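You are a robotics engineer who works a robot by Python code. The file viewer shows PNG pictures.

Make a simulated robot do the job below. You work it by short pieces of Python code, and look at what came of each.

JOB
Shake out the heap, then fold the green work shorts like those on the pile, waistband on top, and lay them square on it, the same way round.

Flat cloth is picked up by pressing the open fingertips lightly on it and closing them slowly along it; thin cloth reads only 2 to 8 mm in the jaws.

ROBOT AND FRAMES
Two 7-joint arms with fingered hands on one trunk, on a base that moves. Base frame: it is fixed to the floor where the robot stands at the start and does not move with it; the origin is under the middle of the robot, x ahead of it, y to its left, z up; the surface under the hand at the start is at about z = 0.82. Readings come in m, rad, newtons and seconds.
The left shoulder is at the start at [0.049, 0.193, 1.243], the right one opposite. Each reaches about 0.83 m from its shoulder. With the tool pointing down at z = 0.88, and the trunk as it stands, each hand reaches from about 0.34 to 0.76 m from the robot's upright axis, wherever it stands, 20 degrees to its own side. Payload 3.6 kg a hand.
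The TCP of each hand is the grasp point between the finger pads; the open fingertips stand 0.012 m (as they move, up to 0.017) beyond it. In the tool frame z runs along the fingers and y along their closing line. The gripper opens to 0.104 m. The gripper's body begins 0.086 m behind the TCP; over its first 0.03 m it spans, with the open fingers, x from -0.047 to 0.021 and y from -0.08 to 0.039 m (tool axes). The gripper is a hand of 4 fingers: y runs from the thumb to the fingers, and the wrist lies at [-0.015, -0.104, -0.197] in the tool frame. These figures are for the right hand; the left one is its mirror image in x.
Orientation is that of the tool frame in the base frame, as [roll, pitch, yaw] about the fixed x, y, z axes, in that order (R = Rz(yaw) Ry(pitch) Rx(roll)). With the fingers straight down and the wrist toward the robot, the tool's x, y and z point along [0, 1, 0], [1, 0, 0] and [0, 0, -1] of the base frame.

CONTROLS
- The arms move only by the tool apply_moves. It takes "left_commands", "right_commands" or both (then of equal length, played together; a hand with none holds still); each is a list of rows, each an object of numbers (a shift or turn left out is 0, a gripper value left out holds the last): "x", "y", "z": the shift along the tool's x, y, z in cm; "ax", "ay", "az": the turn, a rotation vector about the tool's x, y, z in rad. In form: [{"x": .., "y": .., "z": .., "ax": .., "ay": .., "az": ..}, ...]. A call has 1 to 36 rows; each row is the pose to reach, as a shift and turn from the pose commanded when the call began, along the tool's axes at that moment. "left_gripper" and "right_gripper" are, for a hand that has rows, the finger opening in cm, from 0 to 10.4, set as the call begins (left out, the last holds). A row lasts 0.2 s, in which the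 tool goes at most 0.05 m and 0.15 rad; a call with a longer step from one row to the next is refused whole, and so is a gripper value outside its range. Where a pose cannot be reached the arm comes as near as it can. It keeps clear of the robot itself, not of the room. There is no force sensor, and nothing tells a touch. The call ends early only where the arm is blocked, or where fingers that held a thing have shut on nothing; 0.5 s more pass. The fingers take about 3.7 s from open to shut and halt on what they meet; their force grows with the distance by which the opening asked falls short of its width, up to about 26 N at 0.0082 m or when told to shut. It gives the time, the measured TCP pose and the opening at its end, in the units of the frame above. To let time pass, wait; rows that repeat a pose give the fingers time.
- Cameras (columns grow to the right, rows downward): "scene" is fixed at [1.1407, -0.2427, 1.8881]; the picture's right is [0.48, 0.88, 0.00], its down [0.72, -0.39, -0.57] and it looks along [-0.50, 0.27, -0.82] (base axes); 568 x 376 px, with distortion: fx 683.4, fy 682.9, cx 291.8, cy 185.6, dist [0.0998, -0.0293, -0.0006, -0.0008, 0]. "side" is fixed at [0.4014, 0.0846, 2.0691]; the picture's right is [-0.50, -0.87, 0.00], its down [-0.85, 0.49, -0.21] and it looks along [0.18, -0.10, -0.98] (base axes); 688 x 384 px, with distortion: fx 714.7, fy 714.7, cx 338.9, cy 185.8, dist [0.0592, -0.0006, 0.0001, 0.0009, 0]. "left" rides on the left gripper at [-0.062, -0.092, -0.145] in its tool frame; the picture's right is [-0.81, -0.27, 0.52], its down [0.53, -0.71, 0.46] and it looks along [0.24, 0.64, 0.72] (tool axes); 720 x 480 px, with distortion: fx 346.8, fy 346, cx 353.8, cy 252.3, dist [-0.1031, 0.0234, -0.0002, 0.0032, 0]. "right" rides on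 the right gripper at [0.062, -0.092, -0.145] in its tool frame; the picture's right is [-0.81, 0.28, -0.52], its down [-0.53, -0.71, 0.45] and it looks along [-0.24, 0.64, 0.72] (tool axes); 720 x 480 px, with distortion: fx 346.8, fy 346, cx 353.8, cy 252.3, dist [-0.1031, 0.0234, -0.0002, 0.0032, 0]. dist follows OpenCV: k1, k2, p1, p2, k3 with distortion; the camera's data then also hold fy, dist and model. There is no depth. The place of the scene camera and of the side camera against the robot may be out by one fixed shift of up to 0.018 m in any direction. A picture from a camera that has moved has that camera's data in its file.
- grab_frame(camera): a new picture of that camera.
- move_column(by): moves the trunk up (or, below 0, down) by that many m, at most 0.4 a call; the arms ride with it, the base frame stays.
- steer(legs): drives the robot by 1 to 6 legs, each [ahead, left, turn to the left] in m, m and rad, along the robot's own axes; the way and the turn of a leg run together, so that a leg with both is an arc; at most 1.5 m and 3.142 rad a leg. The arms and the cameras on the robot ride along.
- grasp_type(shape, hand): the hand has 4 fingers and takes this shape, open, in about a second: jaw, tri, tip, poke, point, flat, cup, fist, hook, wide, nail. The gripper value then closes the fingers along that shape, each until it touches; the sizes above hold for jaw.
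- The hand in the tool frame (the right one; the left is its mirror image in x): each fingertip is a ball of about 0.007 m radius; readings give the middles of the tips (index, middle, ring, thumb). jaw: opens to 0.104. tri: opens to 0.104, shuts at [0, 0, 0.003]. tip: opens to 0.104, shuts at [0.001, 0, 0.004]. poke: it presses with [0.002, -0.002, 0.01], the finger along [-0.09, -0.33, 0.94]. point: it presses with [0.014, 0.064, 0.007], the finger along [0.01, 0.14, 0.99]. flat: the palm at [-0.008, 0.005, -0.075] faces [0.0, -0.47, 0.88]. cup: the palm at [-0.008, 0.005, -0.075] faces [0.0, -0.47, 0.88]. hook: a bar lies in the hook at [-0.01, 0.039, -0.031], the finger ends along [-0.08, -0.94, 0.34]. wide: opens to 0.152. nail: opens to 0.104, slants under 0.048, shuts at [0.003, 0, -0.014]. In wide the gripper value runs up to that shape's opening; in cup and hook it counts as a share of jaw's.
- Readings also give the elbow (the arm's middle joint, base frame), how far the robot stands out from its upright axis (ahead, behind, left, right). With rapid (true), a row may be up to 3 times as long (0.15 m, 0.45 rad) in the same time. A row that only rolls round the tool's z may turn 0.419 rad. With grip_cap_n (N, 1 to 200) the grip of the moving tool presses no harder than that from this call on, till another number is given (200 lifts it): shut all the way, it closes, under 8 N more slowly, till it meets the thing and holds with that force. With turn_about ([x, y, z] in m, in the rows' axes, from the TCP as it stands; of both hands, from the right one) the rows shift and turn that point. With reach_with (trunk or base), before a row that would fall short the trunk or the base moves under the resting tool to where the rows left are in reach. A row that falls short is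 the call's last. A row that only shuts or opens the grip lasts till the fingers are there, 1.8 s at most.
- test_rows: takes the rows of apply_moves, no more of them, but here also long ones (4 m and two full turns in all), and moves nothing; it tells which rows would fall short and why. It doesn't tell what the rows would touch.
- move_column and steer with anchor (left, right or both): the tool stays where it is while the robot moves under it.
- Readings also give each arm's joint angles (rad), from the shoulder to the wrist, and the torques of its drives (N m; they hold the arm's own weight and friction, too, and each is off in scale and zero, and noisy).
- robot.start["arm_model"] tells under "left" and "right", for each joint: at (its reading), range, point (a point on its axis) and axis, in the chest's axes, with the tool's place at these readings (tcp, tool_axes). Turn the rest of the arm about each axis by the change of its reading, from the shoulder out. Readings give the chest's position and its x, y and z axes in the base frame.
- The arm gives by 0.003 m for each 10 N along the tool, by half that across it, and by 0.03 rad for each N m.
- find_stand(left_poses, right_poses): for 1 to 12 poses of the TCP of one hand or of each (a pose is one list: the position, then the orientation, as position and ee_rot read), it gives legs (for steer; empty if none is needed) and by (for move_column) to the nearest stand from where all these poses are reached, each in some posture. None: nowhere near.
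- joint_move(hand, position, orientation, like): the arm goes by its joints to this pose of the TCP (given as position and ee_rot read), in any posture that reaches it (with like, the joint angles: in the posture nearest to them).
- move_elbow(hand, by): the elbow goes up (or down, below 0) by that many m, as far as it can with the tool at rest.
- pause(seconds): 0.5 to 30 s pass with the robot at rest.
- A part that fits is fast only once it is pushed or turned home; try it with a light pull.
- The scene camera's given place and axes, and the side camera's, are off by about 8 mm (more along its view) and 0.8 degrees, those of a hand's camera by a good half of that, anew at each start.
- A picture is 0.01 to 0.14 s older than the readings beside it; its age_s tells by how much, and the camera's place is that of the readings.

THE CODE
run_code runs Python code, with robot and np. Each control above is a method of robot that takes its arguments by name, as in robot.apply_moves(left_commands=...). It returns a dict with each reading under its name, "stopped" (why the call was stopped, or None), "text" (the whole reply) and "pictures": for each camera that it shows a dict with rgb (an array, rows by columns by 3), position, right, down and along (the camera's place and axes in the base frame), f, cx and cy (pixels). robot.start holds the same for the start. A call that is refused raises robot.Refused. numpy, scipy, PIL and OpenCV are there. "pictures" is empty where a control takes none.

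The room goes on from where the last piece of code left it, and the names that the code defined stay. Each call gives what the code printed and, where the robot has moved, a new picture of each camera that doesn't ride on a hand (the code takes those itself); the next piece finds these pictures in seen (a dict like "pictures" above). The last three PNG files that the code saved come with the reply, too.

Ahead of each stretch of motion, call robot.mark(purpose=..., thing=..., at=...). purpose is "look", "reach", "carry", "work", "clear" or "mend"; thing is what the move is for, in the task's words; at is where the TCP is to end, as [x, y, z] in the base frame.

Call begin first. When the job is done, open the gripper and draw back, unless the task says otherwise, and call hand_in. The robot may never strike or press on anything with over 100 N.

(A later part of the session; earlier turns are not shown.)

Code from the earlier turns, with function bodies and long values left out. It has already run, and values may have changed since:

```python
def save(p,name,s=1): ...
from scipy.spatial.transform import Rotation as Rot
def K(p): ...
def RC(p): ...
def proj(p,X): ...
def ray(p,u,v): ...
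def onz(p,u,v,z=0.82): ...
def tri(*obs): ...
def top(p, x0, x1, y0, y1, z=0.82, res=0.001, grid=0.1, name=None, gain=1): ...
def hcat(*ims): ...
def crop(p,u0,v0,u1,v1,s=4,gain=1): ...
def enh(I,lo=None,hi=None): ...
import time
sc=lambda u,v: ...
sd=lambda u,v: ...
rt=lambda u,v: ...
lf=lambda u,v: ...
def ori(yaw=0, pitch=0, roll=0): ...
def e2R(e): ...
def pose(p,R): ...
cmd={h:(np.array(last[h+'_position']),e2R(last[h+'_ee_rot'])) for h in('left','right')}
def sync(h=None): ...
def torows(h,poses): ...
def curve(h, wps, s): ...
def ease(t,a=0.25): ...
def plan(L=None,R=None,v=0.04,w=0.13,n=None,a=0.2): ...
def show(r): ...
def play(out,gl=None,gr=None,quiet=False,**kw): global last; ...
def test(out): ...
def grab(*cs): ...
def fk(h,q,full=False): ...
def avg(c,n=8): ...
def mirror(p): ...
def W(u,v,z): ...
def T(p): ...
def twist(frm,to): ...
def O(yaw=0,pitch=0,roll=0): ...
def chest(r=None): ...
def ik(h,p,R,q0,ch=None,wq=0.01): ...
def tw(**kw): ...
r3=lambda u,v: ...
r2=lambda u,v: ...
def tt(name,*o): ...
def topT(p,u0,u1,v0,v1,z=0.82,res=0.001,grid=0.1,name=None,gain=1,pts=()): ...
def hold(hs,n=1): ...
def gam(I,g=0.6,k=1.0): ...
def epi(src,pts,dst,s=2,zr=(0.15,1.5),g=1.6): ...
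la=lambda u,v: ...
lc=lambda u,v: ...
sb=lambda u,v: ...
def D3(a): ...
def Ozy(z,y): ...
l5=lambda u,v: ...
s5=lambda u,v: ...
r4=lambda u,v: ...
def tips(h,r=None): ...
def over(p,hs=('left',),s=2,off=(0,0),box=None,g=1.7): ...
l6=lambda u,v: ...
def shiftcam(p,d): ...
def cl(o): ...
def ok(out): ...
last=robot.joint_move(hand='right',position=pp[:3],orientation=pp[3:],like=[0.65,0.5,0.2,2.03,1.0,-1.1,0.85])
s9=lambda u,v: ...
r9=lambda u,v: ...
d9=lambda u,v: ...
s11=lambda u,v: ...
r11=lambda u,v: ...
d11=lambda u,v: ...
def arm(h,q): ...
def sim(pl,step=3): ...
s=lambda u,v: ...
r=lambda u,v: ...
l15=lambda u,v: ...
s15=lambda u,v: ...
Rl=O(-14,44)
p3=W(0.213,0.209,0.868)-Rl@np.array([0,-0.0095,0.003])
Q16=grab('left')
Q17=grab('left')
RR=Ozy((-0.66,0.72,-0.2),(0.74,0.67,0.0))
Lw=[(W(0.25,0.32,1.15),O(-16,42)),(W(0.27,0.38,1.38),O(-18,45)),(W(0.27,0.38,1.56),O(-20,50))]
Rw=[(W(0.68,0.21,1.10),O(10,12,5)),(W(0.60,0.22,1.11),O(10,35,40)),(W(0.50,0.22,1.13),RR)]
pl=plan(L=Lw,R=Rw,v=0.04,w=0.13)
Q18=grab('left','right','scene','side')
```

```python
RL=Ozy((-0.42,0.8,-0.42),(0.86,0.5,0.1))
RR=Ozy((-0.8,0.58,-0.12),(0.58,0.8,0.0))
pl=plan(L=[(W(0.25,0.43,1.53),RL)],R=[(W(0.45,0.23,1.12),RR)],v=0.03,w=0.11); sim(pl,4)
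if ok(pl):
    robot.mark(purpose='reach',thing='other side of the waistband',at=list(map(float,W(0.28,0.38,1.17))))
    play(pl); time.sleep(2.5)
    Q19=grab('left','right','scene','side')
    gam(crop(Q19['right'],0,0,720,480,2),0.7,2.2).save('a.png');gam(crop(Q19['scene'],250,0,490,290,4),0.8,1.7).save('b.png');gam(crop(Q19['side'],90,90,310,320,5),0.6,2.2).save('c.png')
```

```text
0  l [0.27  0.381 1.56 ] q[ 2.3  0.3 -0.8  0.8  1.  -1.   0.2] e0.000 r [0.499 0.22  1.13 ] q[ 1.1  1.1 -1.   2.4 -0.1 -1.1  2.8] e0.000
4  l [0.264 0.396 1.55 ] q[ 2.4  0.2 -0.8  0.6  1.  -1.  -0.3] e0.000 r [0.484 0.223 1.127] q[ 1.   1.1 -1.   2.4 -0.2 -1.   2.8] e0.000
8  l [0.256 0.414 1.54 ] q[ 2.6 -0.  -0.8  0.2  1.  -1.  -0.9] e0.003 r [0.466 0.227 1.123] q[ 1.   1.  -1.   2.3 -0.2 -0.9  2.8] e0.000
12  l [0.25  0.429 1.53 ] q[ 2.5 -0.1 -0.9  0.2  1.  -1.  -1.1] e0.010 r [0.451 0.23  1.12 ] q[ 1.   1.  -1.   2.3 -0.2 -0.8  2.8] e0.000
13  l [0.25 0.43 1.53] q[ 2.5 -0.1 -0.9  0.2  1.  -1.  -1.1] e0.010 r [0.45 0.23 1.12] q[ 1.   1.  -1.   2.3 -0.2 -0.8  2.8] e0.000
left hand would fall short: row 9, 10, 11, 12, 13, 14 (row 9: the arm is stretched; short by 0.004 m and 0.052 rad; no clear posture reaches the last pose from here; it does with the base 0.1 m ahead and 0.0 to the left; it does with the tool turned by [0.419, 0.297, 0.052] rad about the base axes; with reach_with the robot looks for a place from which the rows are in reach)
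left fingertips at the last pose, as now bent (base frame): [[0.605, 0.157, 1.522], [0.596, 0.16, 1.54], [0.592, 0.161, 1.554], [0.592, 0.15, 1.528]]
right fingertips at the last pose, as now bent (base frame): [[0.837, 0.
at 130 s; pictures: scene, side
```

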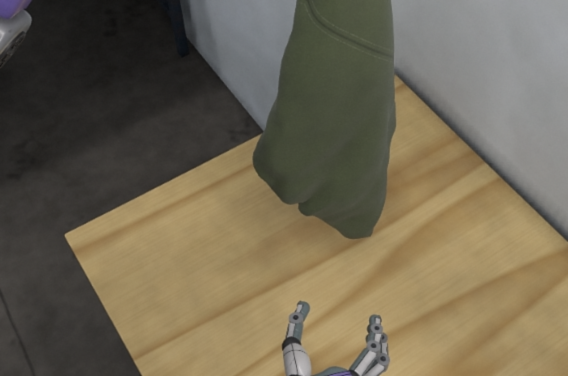

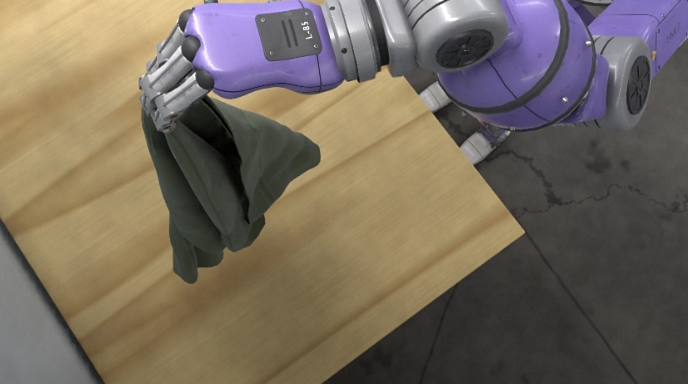

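```python
RL=Ozy((-0.36,0.86,-0.34),(0.88,0.42,0.12))
RR=Ozy((-0.76,0.64,-0.12),(0.64,0.76,0.0))
pl=plan(L=[(W(0.23,0.39,1.52),RL)],R=[(W(0.45,0.22,1.12),RR)],v=0.03,w=0.11); sim(pl,4)
if ok(pl):
    robot.mark(purpose='reach',thing='other side of the waistband',at=list(map(float,W(0.26,0.34,1.16))))
    play(pl); time.sleep(2.5)
    Q19=grab('left','right','scene','side')
    gam(crop(Q19['right'],0,0,720,480,2),0.7,2.2).save('a.png');gam(crop(Q19['scene'],220,0,460,290,4),0.8,1.7).save('b.png');gam(crop(Q19['side'],110,100,330,330,5),0.6,2.2).save('c.png')
```

```text
0  l [0.269 0.38  1.559] q[ 2.3  0.3 -0.8  0.9  1.  -1.   0.2] e0.000 r [0.499 0.22  1.13 ] q[ 1.1  1.1 -1.   2.4 -0.1 -1.1  2.8] e0.000
4  l [0.258 0.383 1.548] q[ 2.4  0.3 -0.8  0.8  1.  -1.  -0.2] e0.000 r [0.485 0.22  1.127] q[ 1.   1.1 -1.   2.4 -0.2 -1.1  2.8] e0.000
8  l [0.245 0.386 1.535] q[ 2.4  0.3 -0.9  0.9  1.  -1.1 -0.5] e0.000 r [0.469 0.22  1.124] q[ 1.   1.  -1.   2.4 -0.2 -1.   2.8] e0.000
12  l [0.232 0.389 1.522] q[ 2.4  0.3 -1.   0.9  1.  -1.1 -0.8] e0.000 r [0.453 0.22  1.121] q[ 1.   1.  -1.   2.3 -0.3 -1.   2.8] e0.000
14  l [0.23 0.39 1.52] q[ 2.4  0.3 -1.   1.   1.  -1.1 -0.9] e0.000 r [0.45 0.22 1.12] q[ 1.   1.  -1.   2.3 -0.3 -1.   2.8] e0.000
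t=133.6 stopped: None
  left [0.585 0.111 1.52 ] err [-0.4 -0.5 -0.2] rot err 0.004 open 0.0 q [ 2.37  0.33 -1.06  0.97  1.03 -1.08 -0.84]
  right [ 0.821 -0.037  1.12 ] err [ 0.3 -0.2  0.2] rot err 0.004 open 0.0689 q [ 0.81  0.87 -0.74  2.33 -0.21 -0.95  2.62]
at 136 s; pictures: scene, side, a.png, b.png, c.png
```

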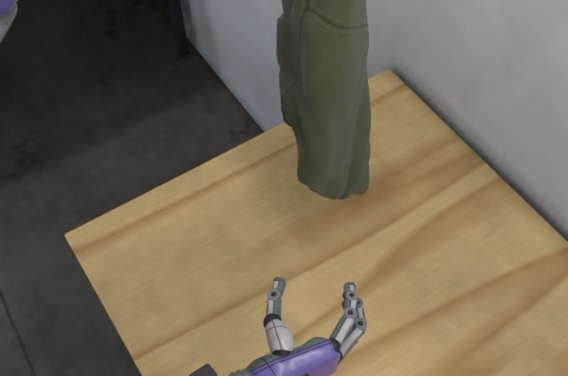

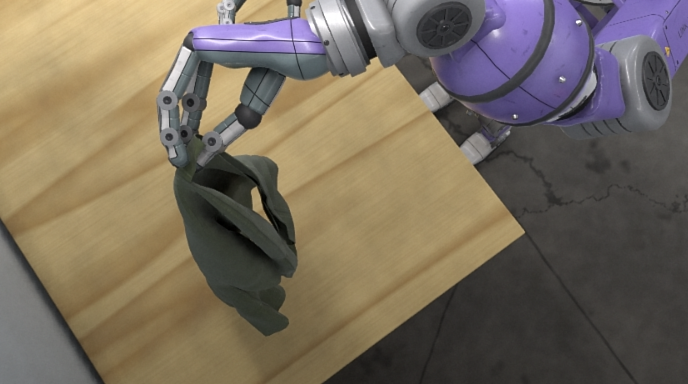

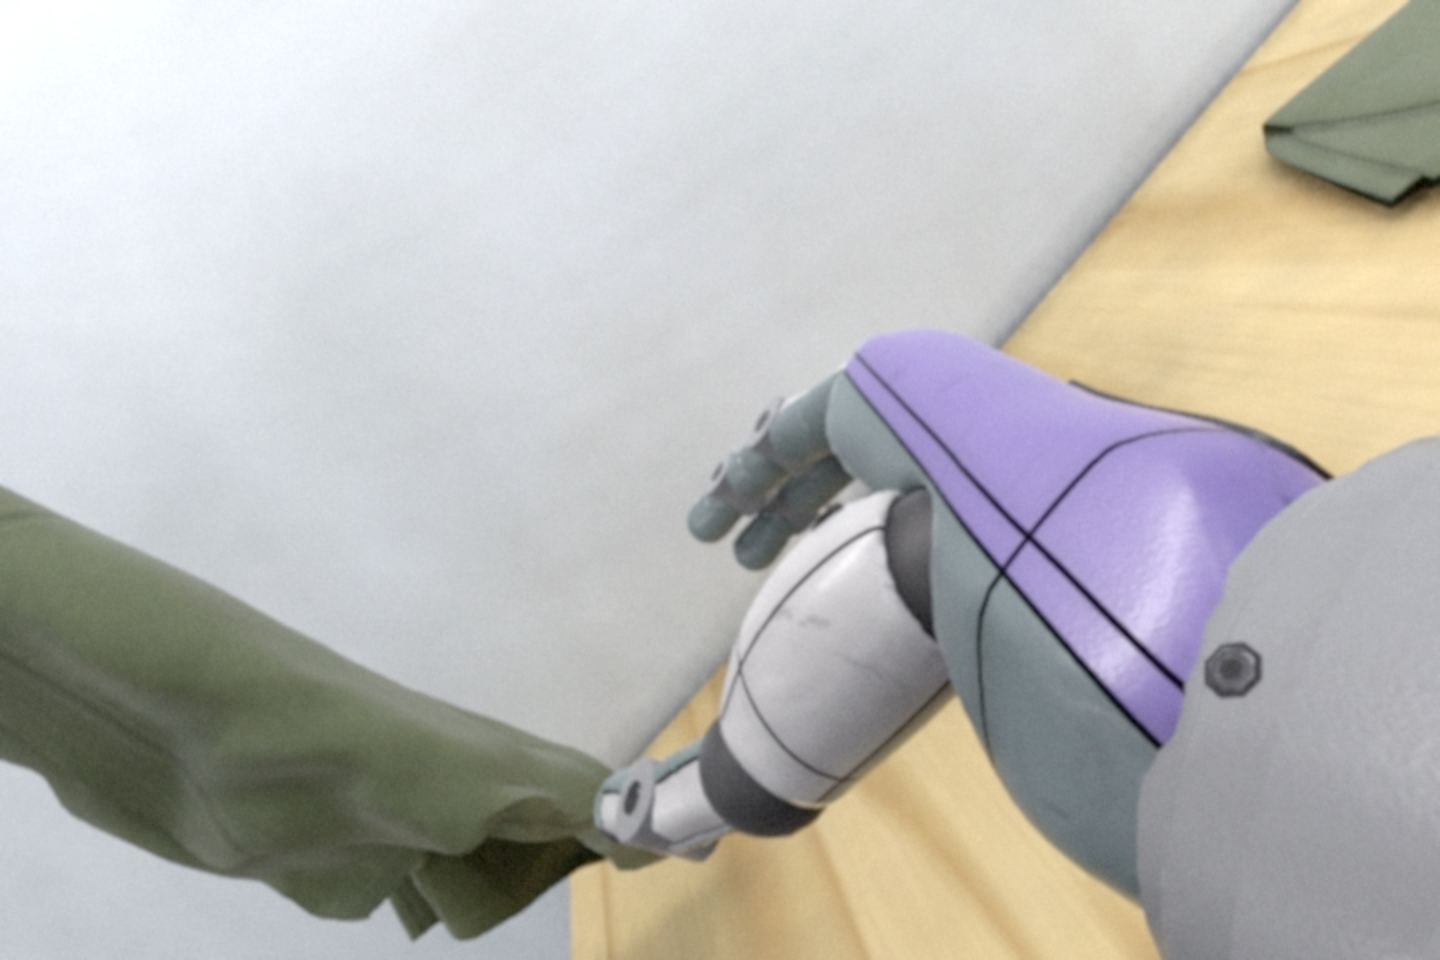

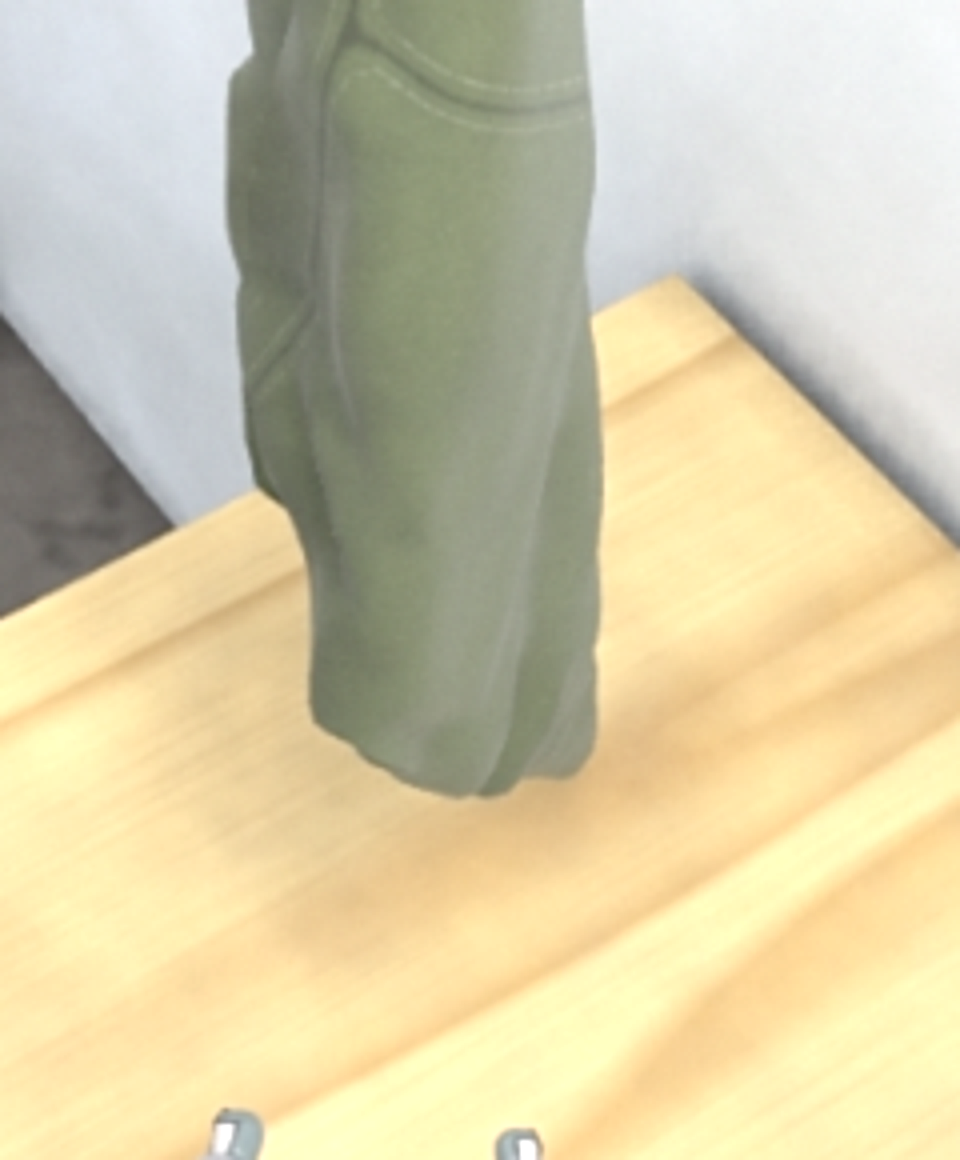

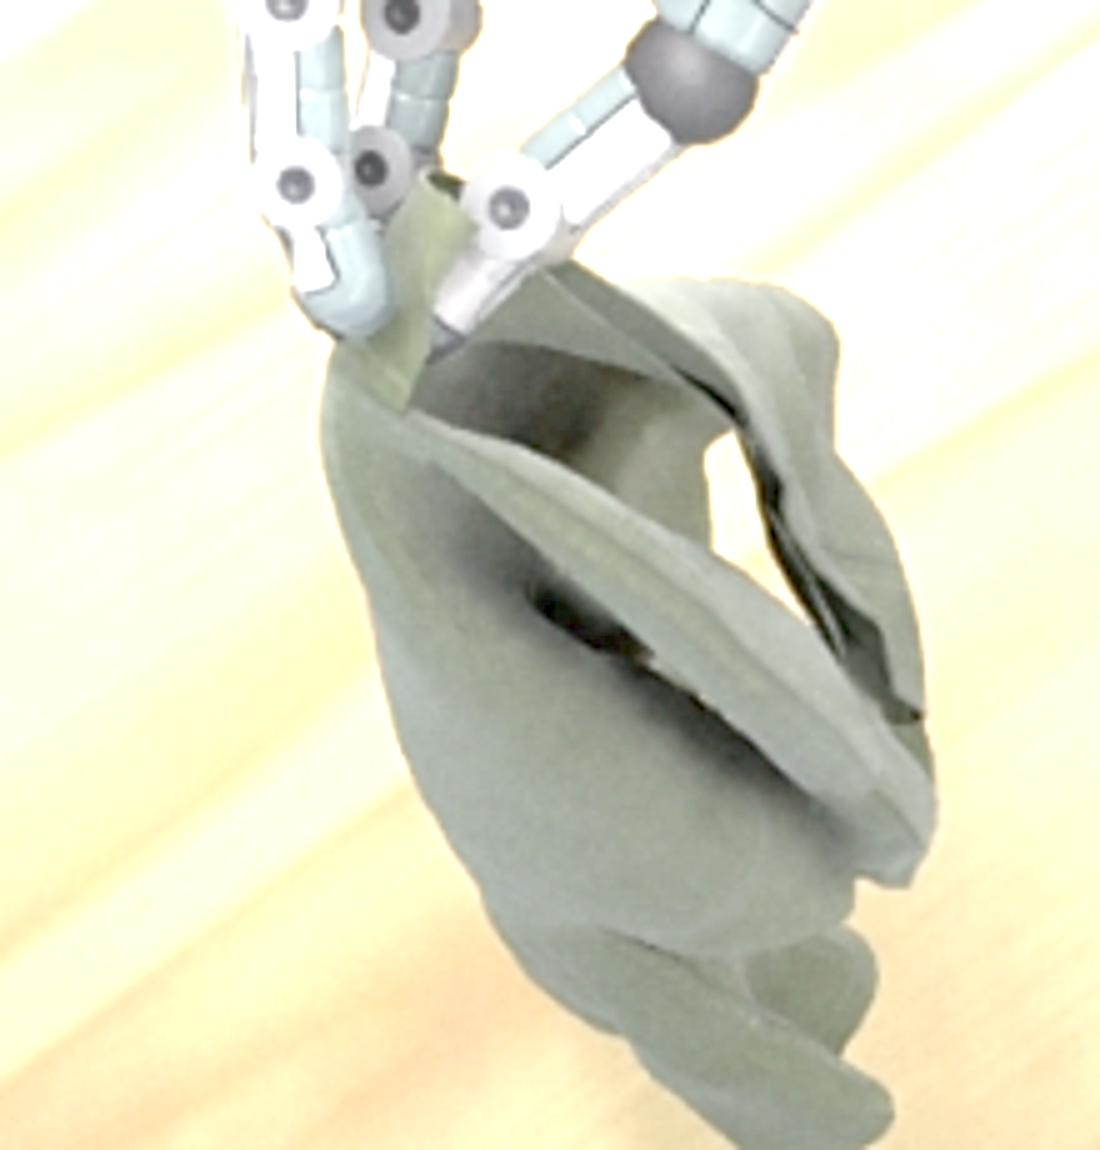

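```python
Q19=grab('right','scene','side')
gam(crop(Q19['side'],235,140,315,290,8),0.6,2.4).save('a.png')
gam(crop(Q19['right'],0,240,340,480,4),0.7,2.8).save('b.png')
gam(crop(Q19['scene'],265,0,385,205,6),0.8,1.9).save('c.png')
```

```text
at 136 s; pictures: a.png, b.png, c.png
```

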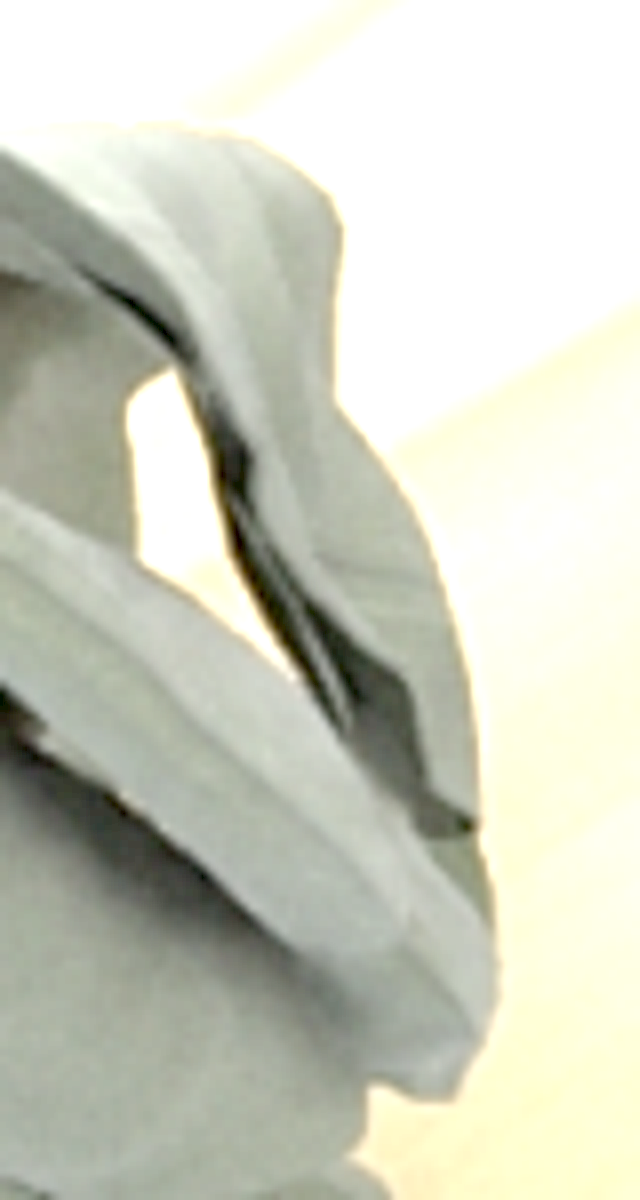

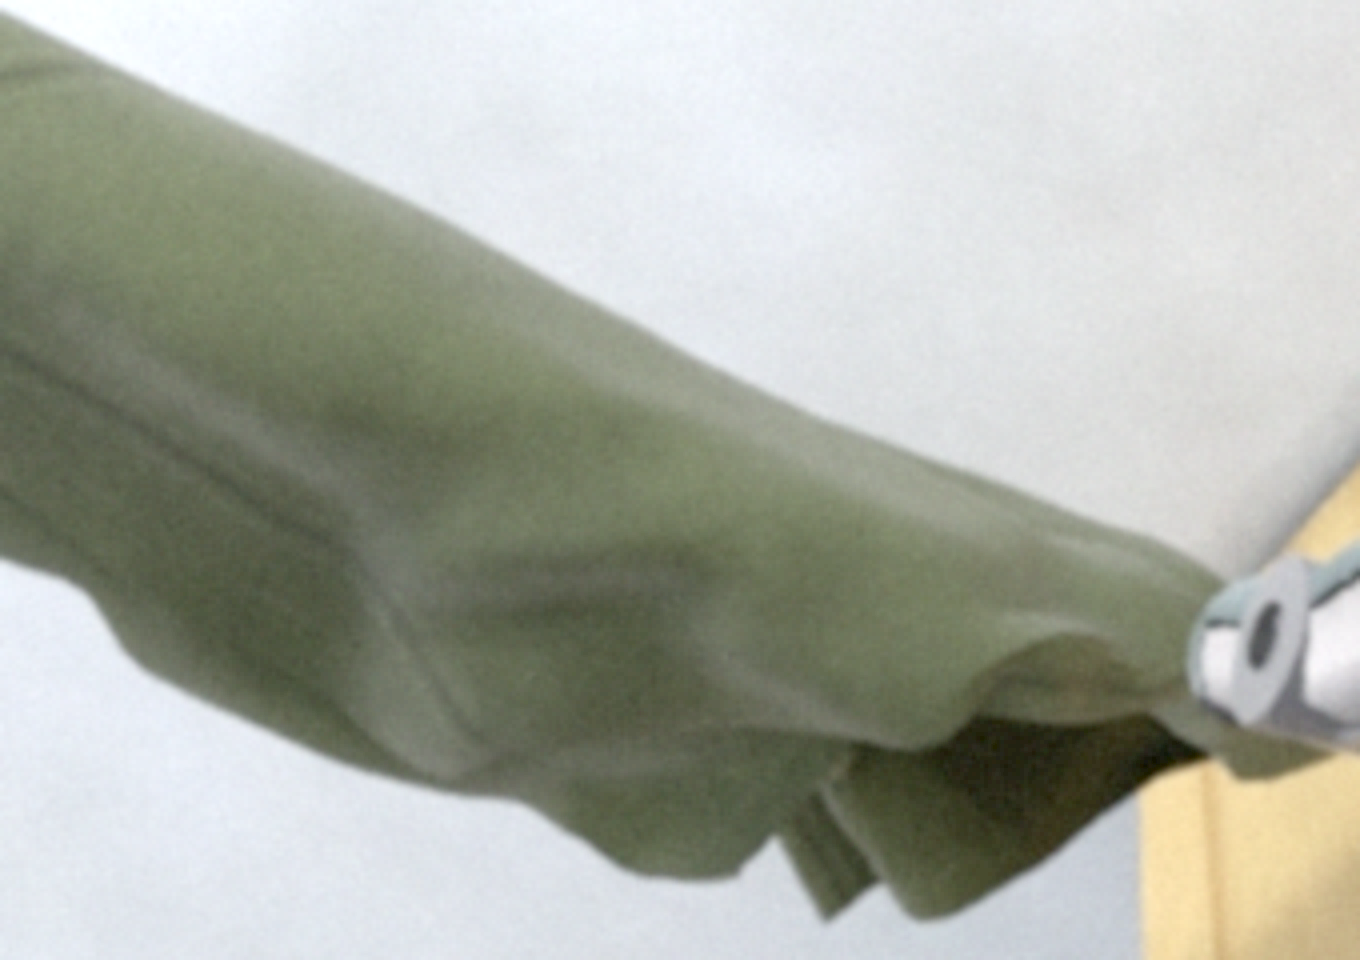

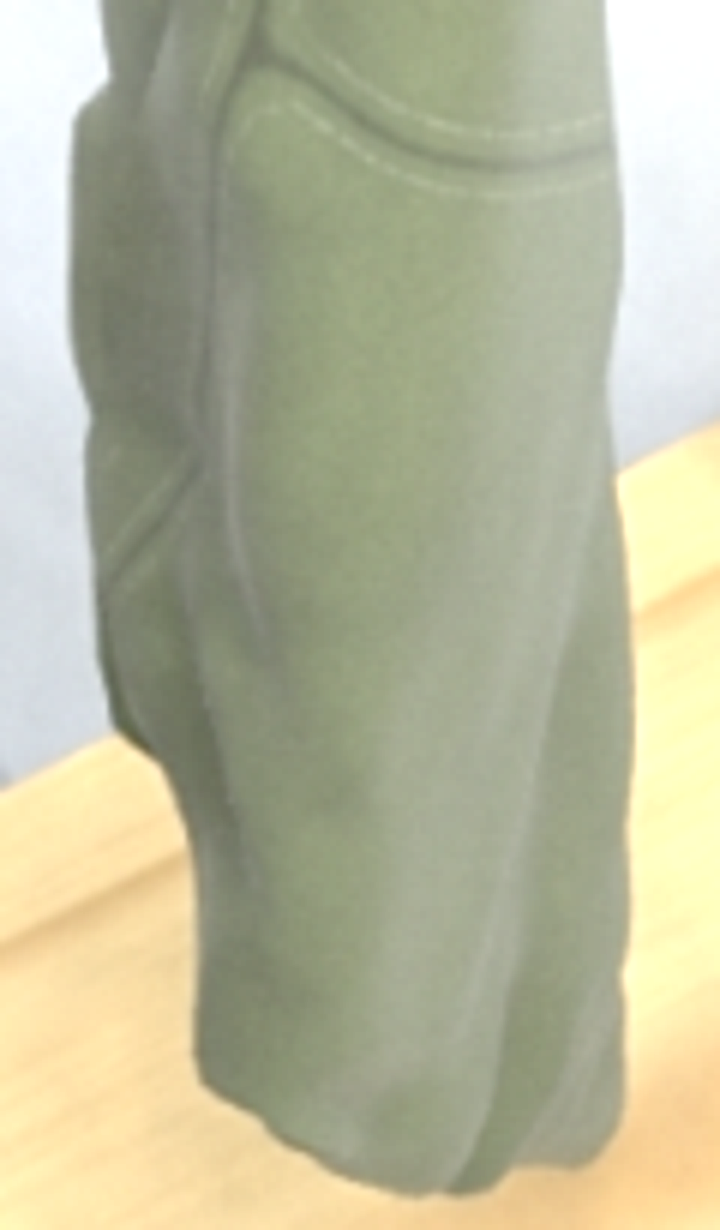

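```python
d19=lambda u,v:(Q19['side'],235+u/8-0.44,140+v/8-0.44)
r19=lambda u,v:(Q19['right'],u/4-0.375,240+v/4-0.375)
s19=lambda u,v:(Q19['scene'],265+u/6-0.42,v/6-0.42)
tt('seam kink',r19(355,550),s19(200,465),d19(315,560))
tt('seam end',r19(470,750),s19(105,590),d19(440,592))
tt('junction?',r19(0,70),s19(420,150))
pts=[d19(*p)[1:] for p in[(478,828),(405,678),(255,470),(440,592),(490,1000),(440,1098),(400,940)]]
I=epi(Q19['side'],pts,Q19['right'],s=4,zr=(0.7,1.15),g=2.6); I.crop((0,960,1400,1920)).save('a.png')
I=epi(Q19['side'],pts,Q19['scene'],s=5,zr=(0.7,1.15),g=1.8); I.crop((1150,0,2000,1050)).save('b.png')
for p in pts:
    d=ray(Q19['side'],*p); print([T(Q19['side']['position']+t*d) for t in(0.85,0.9,0.95,1.0)])
```

```text
seam kink [0.215 0.354 1.215] [3.8 4.5 3.6]
seam end [0.203 0.336 1.17 ] [6.6 2.7 7.3]
junction? [0.268 0.366 1.335] [1.4 1.4]
[array([0.164, 0.361, 1.228]), array([0.171, 0.36 , 1.178]), array([0.178, 0.358, 1.129]), array([0.185, 0.357, 1.079])]
[array([0.188, 0.357, 1.232]), array([0.196, 0.356, 1.182]), array([0.205, 0.354, 1.133]), array([0.213, 0.353, 1.084])]
[array([0.225, 0.358, 1.239]), array([0.236, 0.356, 1.19 ]), array([0.246, 0.355, 1.141]), array([0.257, 0.354, 1.092])]
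[array([0.195, 0.346, 1.233]), array([0.204, 0.343, 1.184]), array([0.213, 0.341, 1.135]), array([0.222, 0.339, 1.086])]
[array([0.142, 0.374, 1.225]), array([0.148, 0.373, 1.175]), array([0.154, 0.373, 1.125]), array([0.159, 0.372, 1.076])]
[array([0.135, 0.388, 1.224]), array([0.14 , 0.388, 1.174]), array([0.145, 0.389, 1.125]), array([0.151, 0.389, 1.075])]
[array([0.157, 0.38 , 1.227]), array([0.163, 0.379, 1.177]), array([0.17 , 0.379, 1.127]), array([0.177, 0.379, 1.078])]
at 136 s; pictures: a.png, b.png
```

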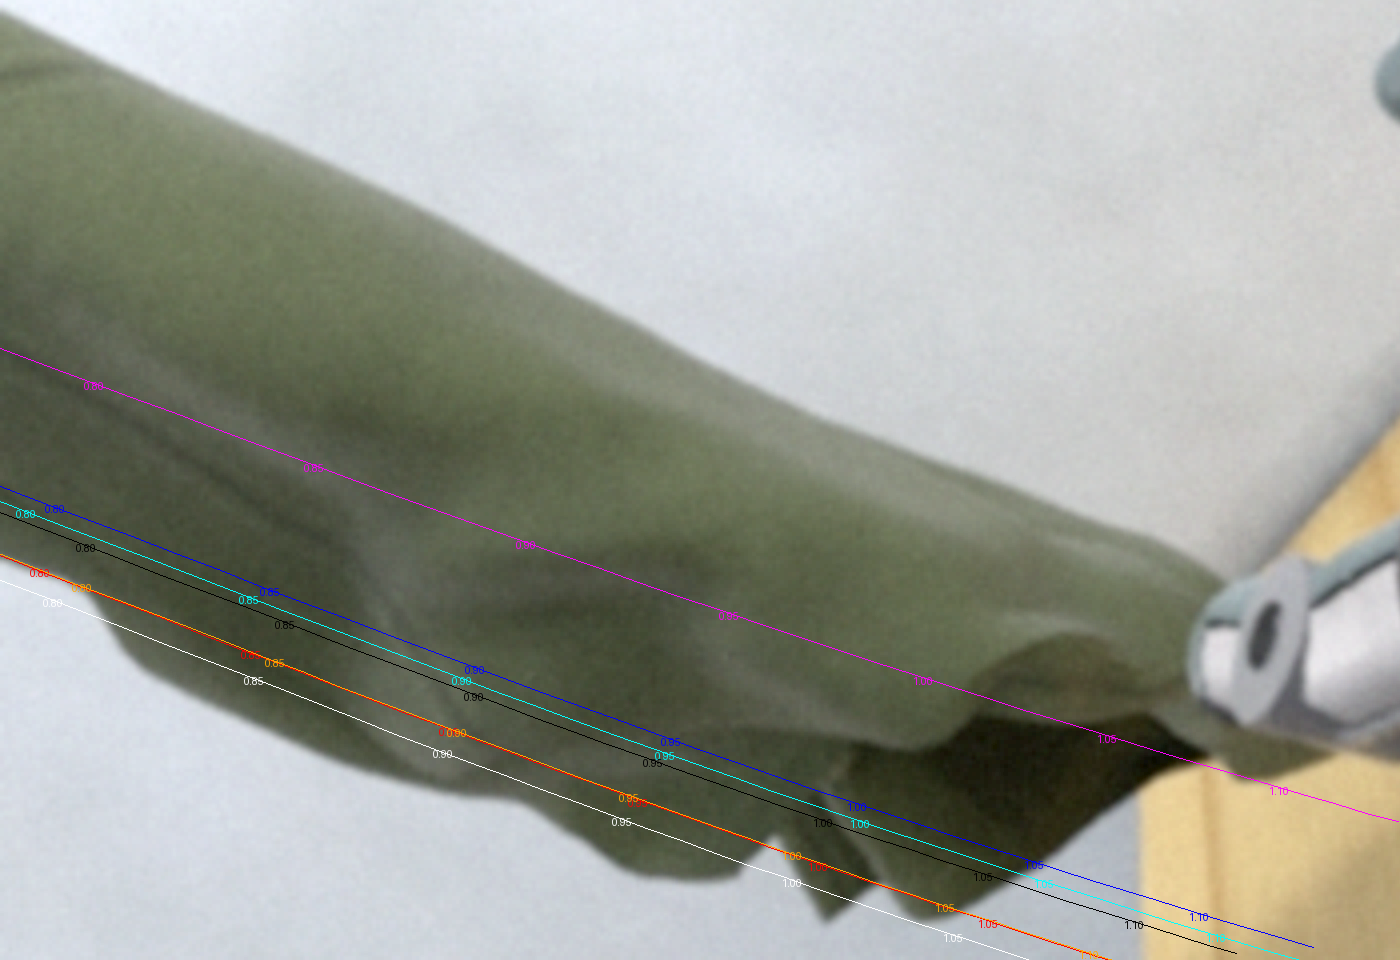

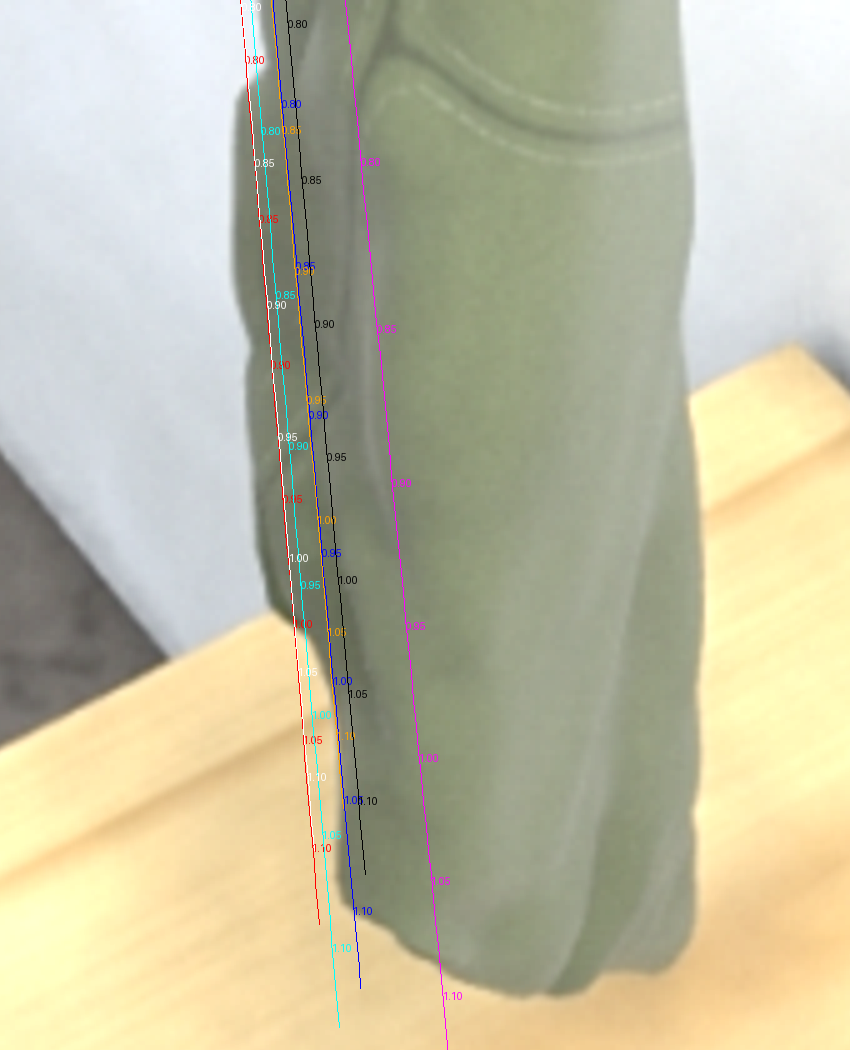

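```python
def yawR(R,a): return Rot.from_euler('z',a,degrees=True).as_matrix()@R
RL0=cmd['left'][1]
Lw=[(W(0.30,0.43,1.44),yawR(RL0,5)),(W(0.33,0.43,1.37),yawR(RL0,10)),(W(0.27,0.24,1.26),yawR(RL0,28))]
RR=Ozy((-0.62,0.7,-0.35),(0.75,0.66,0.0))
Rw=[(W(0.50,0.21,1.10),RR),(W(0.52,0.20,1.07),RR),(W(0.50,0.17,1.0),RR)]
pl=plan(L=Lw,R=Rw,v=0.03,w=0.11); sim(pl,3); print(ok(pl))
```

```text
0  l [0.233 0.392 1.518] q[ 2.4  0.3 -1.1  1.   1.  -1.1 -0.8] e0.000 r [0.452 0.22  1.12 ] q[ 0.8  0.9 -0.7  2.3 -0.2 -1.   2.6] e0.000
3  l [0.273 0.42  1.478] q[ 2.3  0.2 -1.1  0.9  0.9 -1.  -0.7] e0.000 r [0.481 0.215 1.112] q[ 0.8  1.  -0.7  2.4 -0.1 -1.1  2.5] e0.000
6  l [0.319 0.43  1.405] q[ 2.2  0.2 -1.2  1.   0.7 -1.  -0.4] e0.000 r [0.513 0.205 1.086] q[ 0.8  1.  -0.7  2.4 -0.1 -1.2  2.5] e0.000
9  l [0.329 0.42  1.339] q[ 2.1  0.2 -1.3  1.2  0.5 -1.2 -0.2] e0.000 r [0.519 0.194 1.053] q[ 0.7  1.1 -0.7  2.4 -0.2 -1.1  2.6] e0.000
12  l [0.314 0.357 1.29 ] q[ 2.   0.3 -1.3  1.5  0.3 -1.5  0. ] e0.000 r [0.515 0.183 1.025] q[ 0.6  1.  -0.8  2.4 -0.3 -1.1  2.7] e0.000
15  l [0.28  0.263 1.263] q[ 2.   0.4 -1.3  2.   0.3 -1.8  0.2] e0.000 r [0.504 0.172 1.004] q[ 0.6  1.  -0.8  2.4 -0.4 -1.1  2.7] e0.000
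17  l [0.27 0.24 1.26] q[ 2.   0.4 -1.3  2.   0.3 -1.9  0.2] e0.000 r [0.5  0.17 1.  ] q[ 0.6  1.  -0.8  2.4 -0.4 -1.1  2.7] e0.000
True
at 136 s; pictures: scene, side
```

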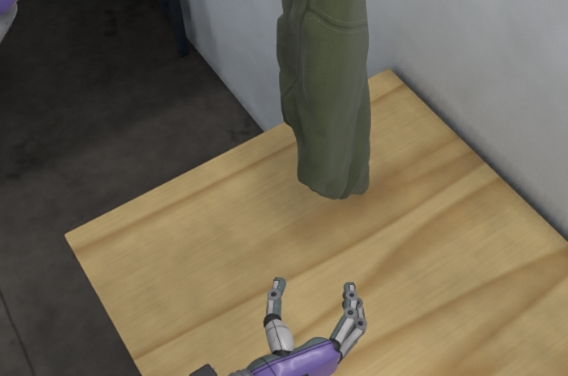

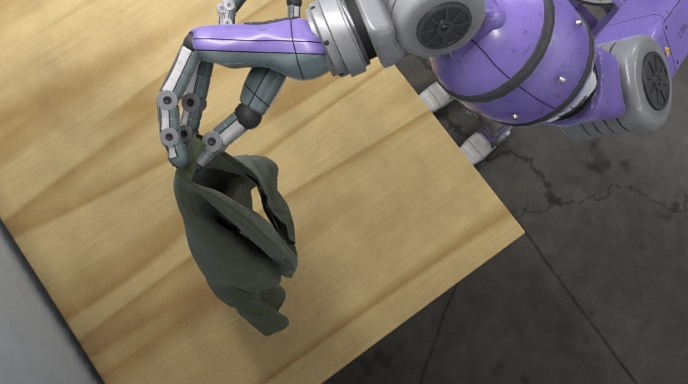

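```python
robot.mark(purpose='work',thing='trail the shorts on the table to turn the waistband toward the right hand',at=list(map(float,Lw[-1][0])))
play(pl,gr=5); time.sleep(1.5)
Q20=grab('left','right','scene','side')
gam(crop(Q20['right'],0,0,720,480,2),0.7,2.2).save('a.png');gam(crop(Q20['scene'],170,0,470,300,4),0.8,1.7).save('b.png');gam(crop(Q20['side'],110,60,380,300,4),0.6,2.2).save('c.png')
```

```text
t=139.6 stopped: None
  left [ 0.64  -0.035  1.26 ] err [ 0.6 -0.7  0.1] rot err 0.002 open 0.0 q [ 2.    0.4  -1.35  2.05  0.32 -1.92  0.19]
  right [ 0.875 -0.082  1.   ] err [-0.2 -0.3 -0.2] rot err 0.005 open 0.0504 q [ 0.53  0.97 -0.8   2.35 -0.44 -1.06  2.68]
at 142 s; pictures: scene, side, a.png, b.png, c.png
```

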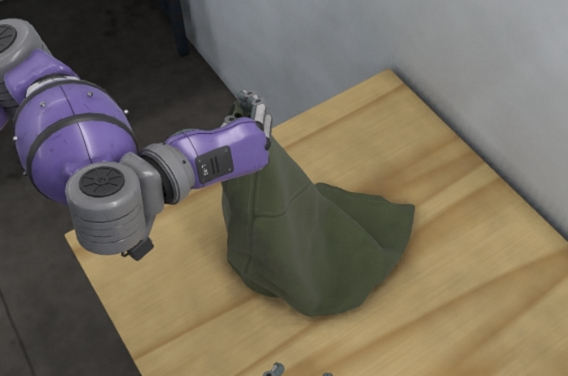

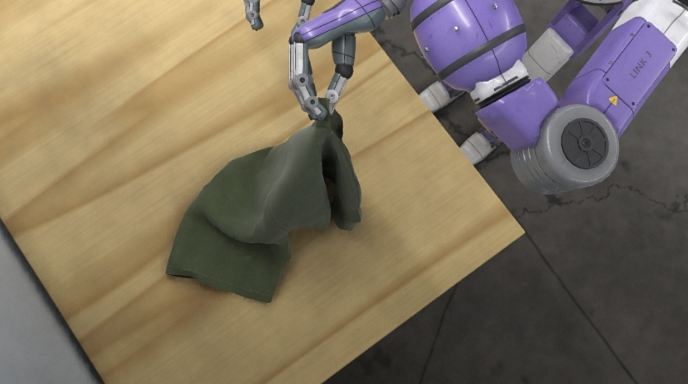

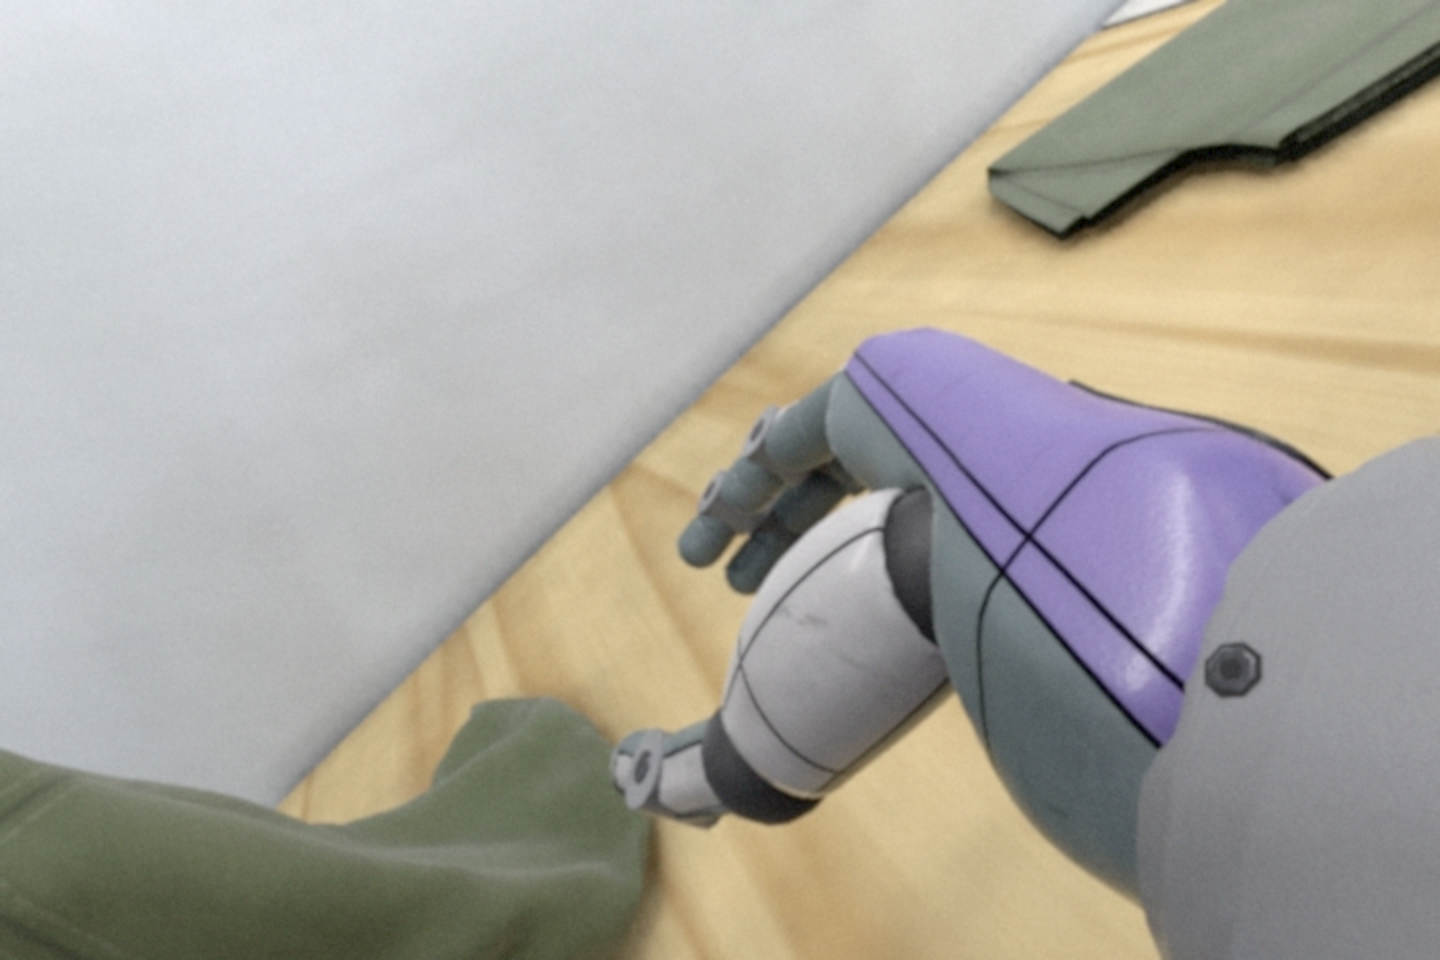

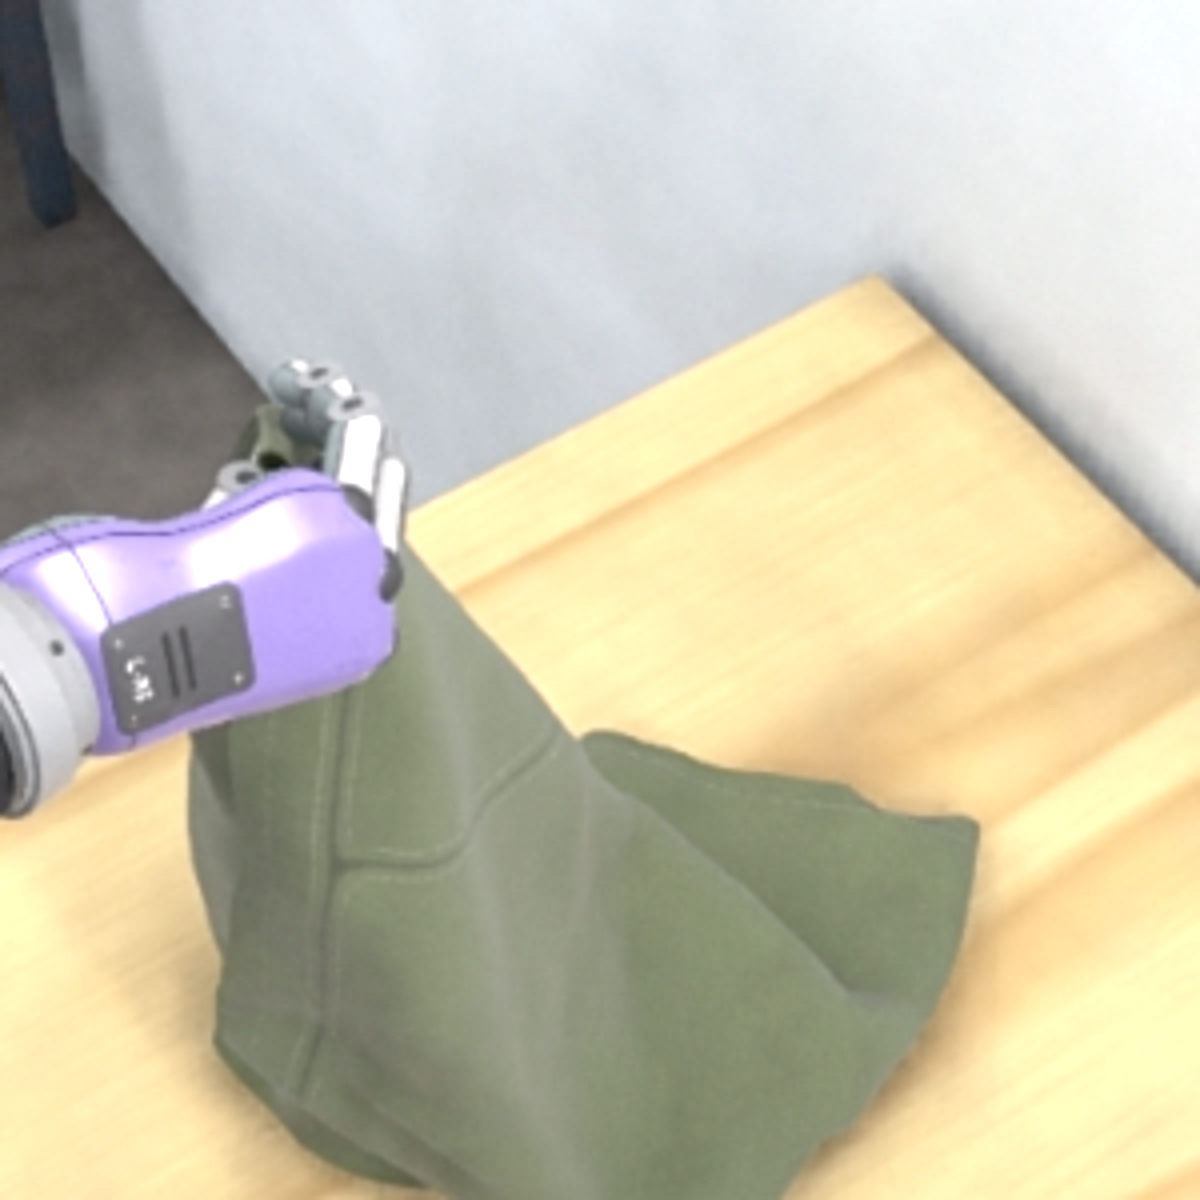

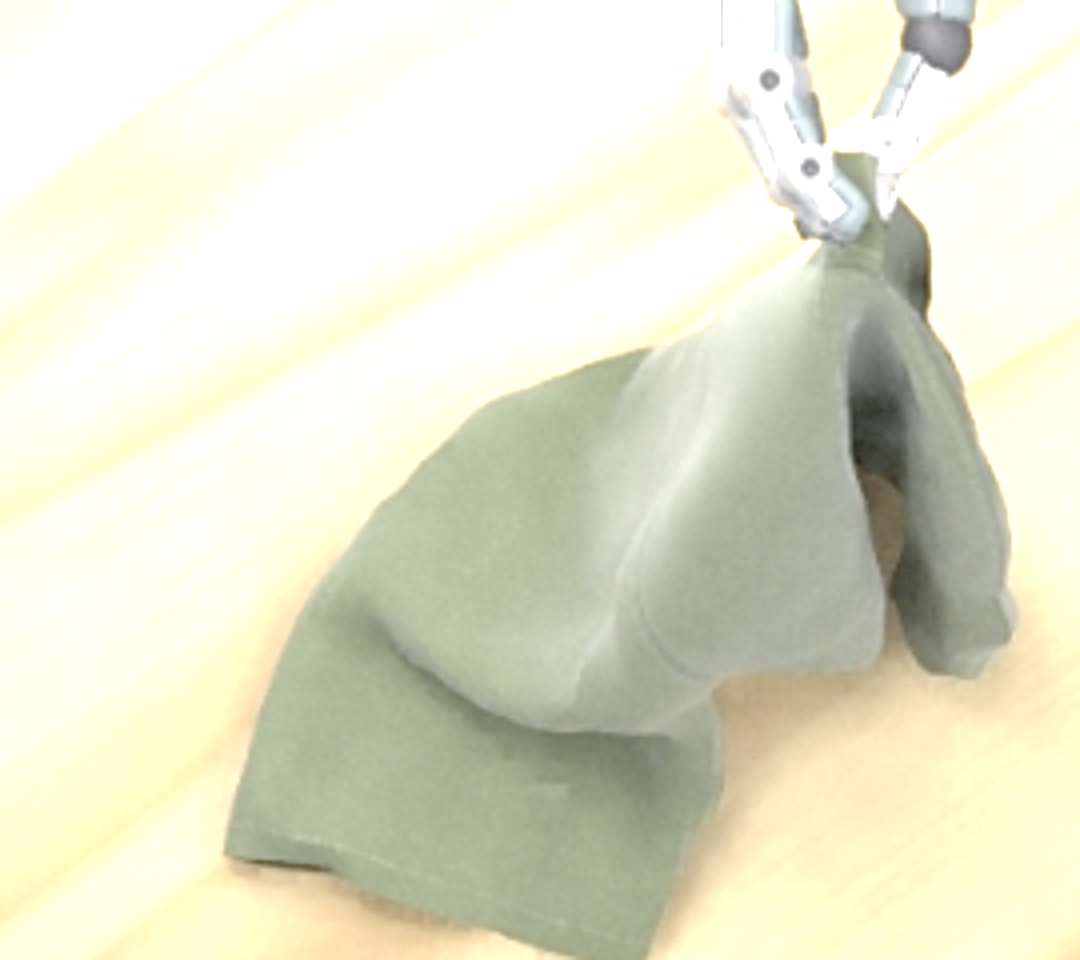

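```python
Q20=grab('left','right','scene','side')
gam(crop(Q20['scene'],210,170,370,325,7),0.8,1.9).save('a.png')
gam(crop(Q20['left'],0,0,720,480,2),0.7,1.8).save('b.png')
for p in[(224.3,260),(245,274),(253.5,216)]:
    print([T(onz(Q20['scene'],*p,z)) for z in(0.88,0.92,0.96,1.06,1.1)])
I=epi(Q20['scene'],[(224.3,260),(245,274),(253.5,216)],Q20['side'],s=5,zr=(0.85,1.3),g=2); I.crop((1200,400,2100,1300)).save('c.png')
```

```text
[array([0.233, 0.196, 0.88 ]), array([0.253, 0.188, 0.92 ]), array([0.274, 0.18 , 0.96 ]), array([0.325, 0.159, 1.06 ]), array([0.345, 0.15 , 1.1  ])]
[array([0.274, 0.211, 0.88 ]), array([0.293, 0.202, 0.92 ]), array([0.312, 0.193, 0.96 ]), array([0.359, 0.171, 1.06 ]), array([0.378, 0.162, 1.1  ])]
[array([0.187, 0.283, 0.88 ]), array([0.209, 0.271, 0.92 ]), array([0.231, 0.259, 0.96 ]), array([0.287, 0.229, 1.06 ]), array([0.309, 0.218, 1.1  ])]
at 142 s; pictures: a.png, b.png, c.png
```

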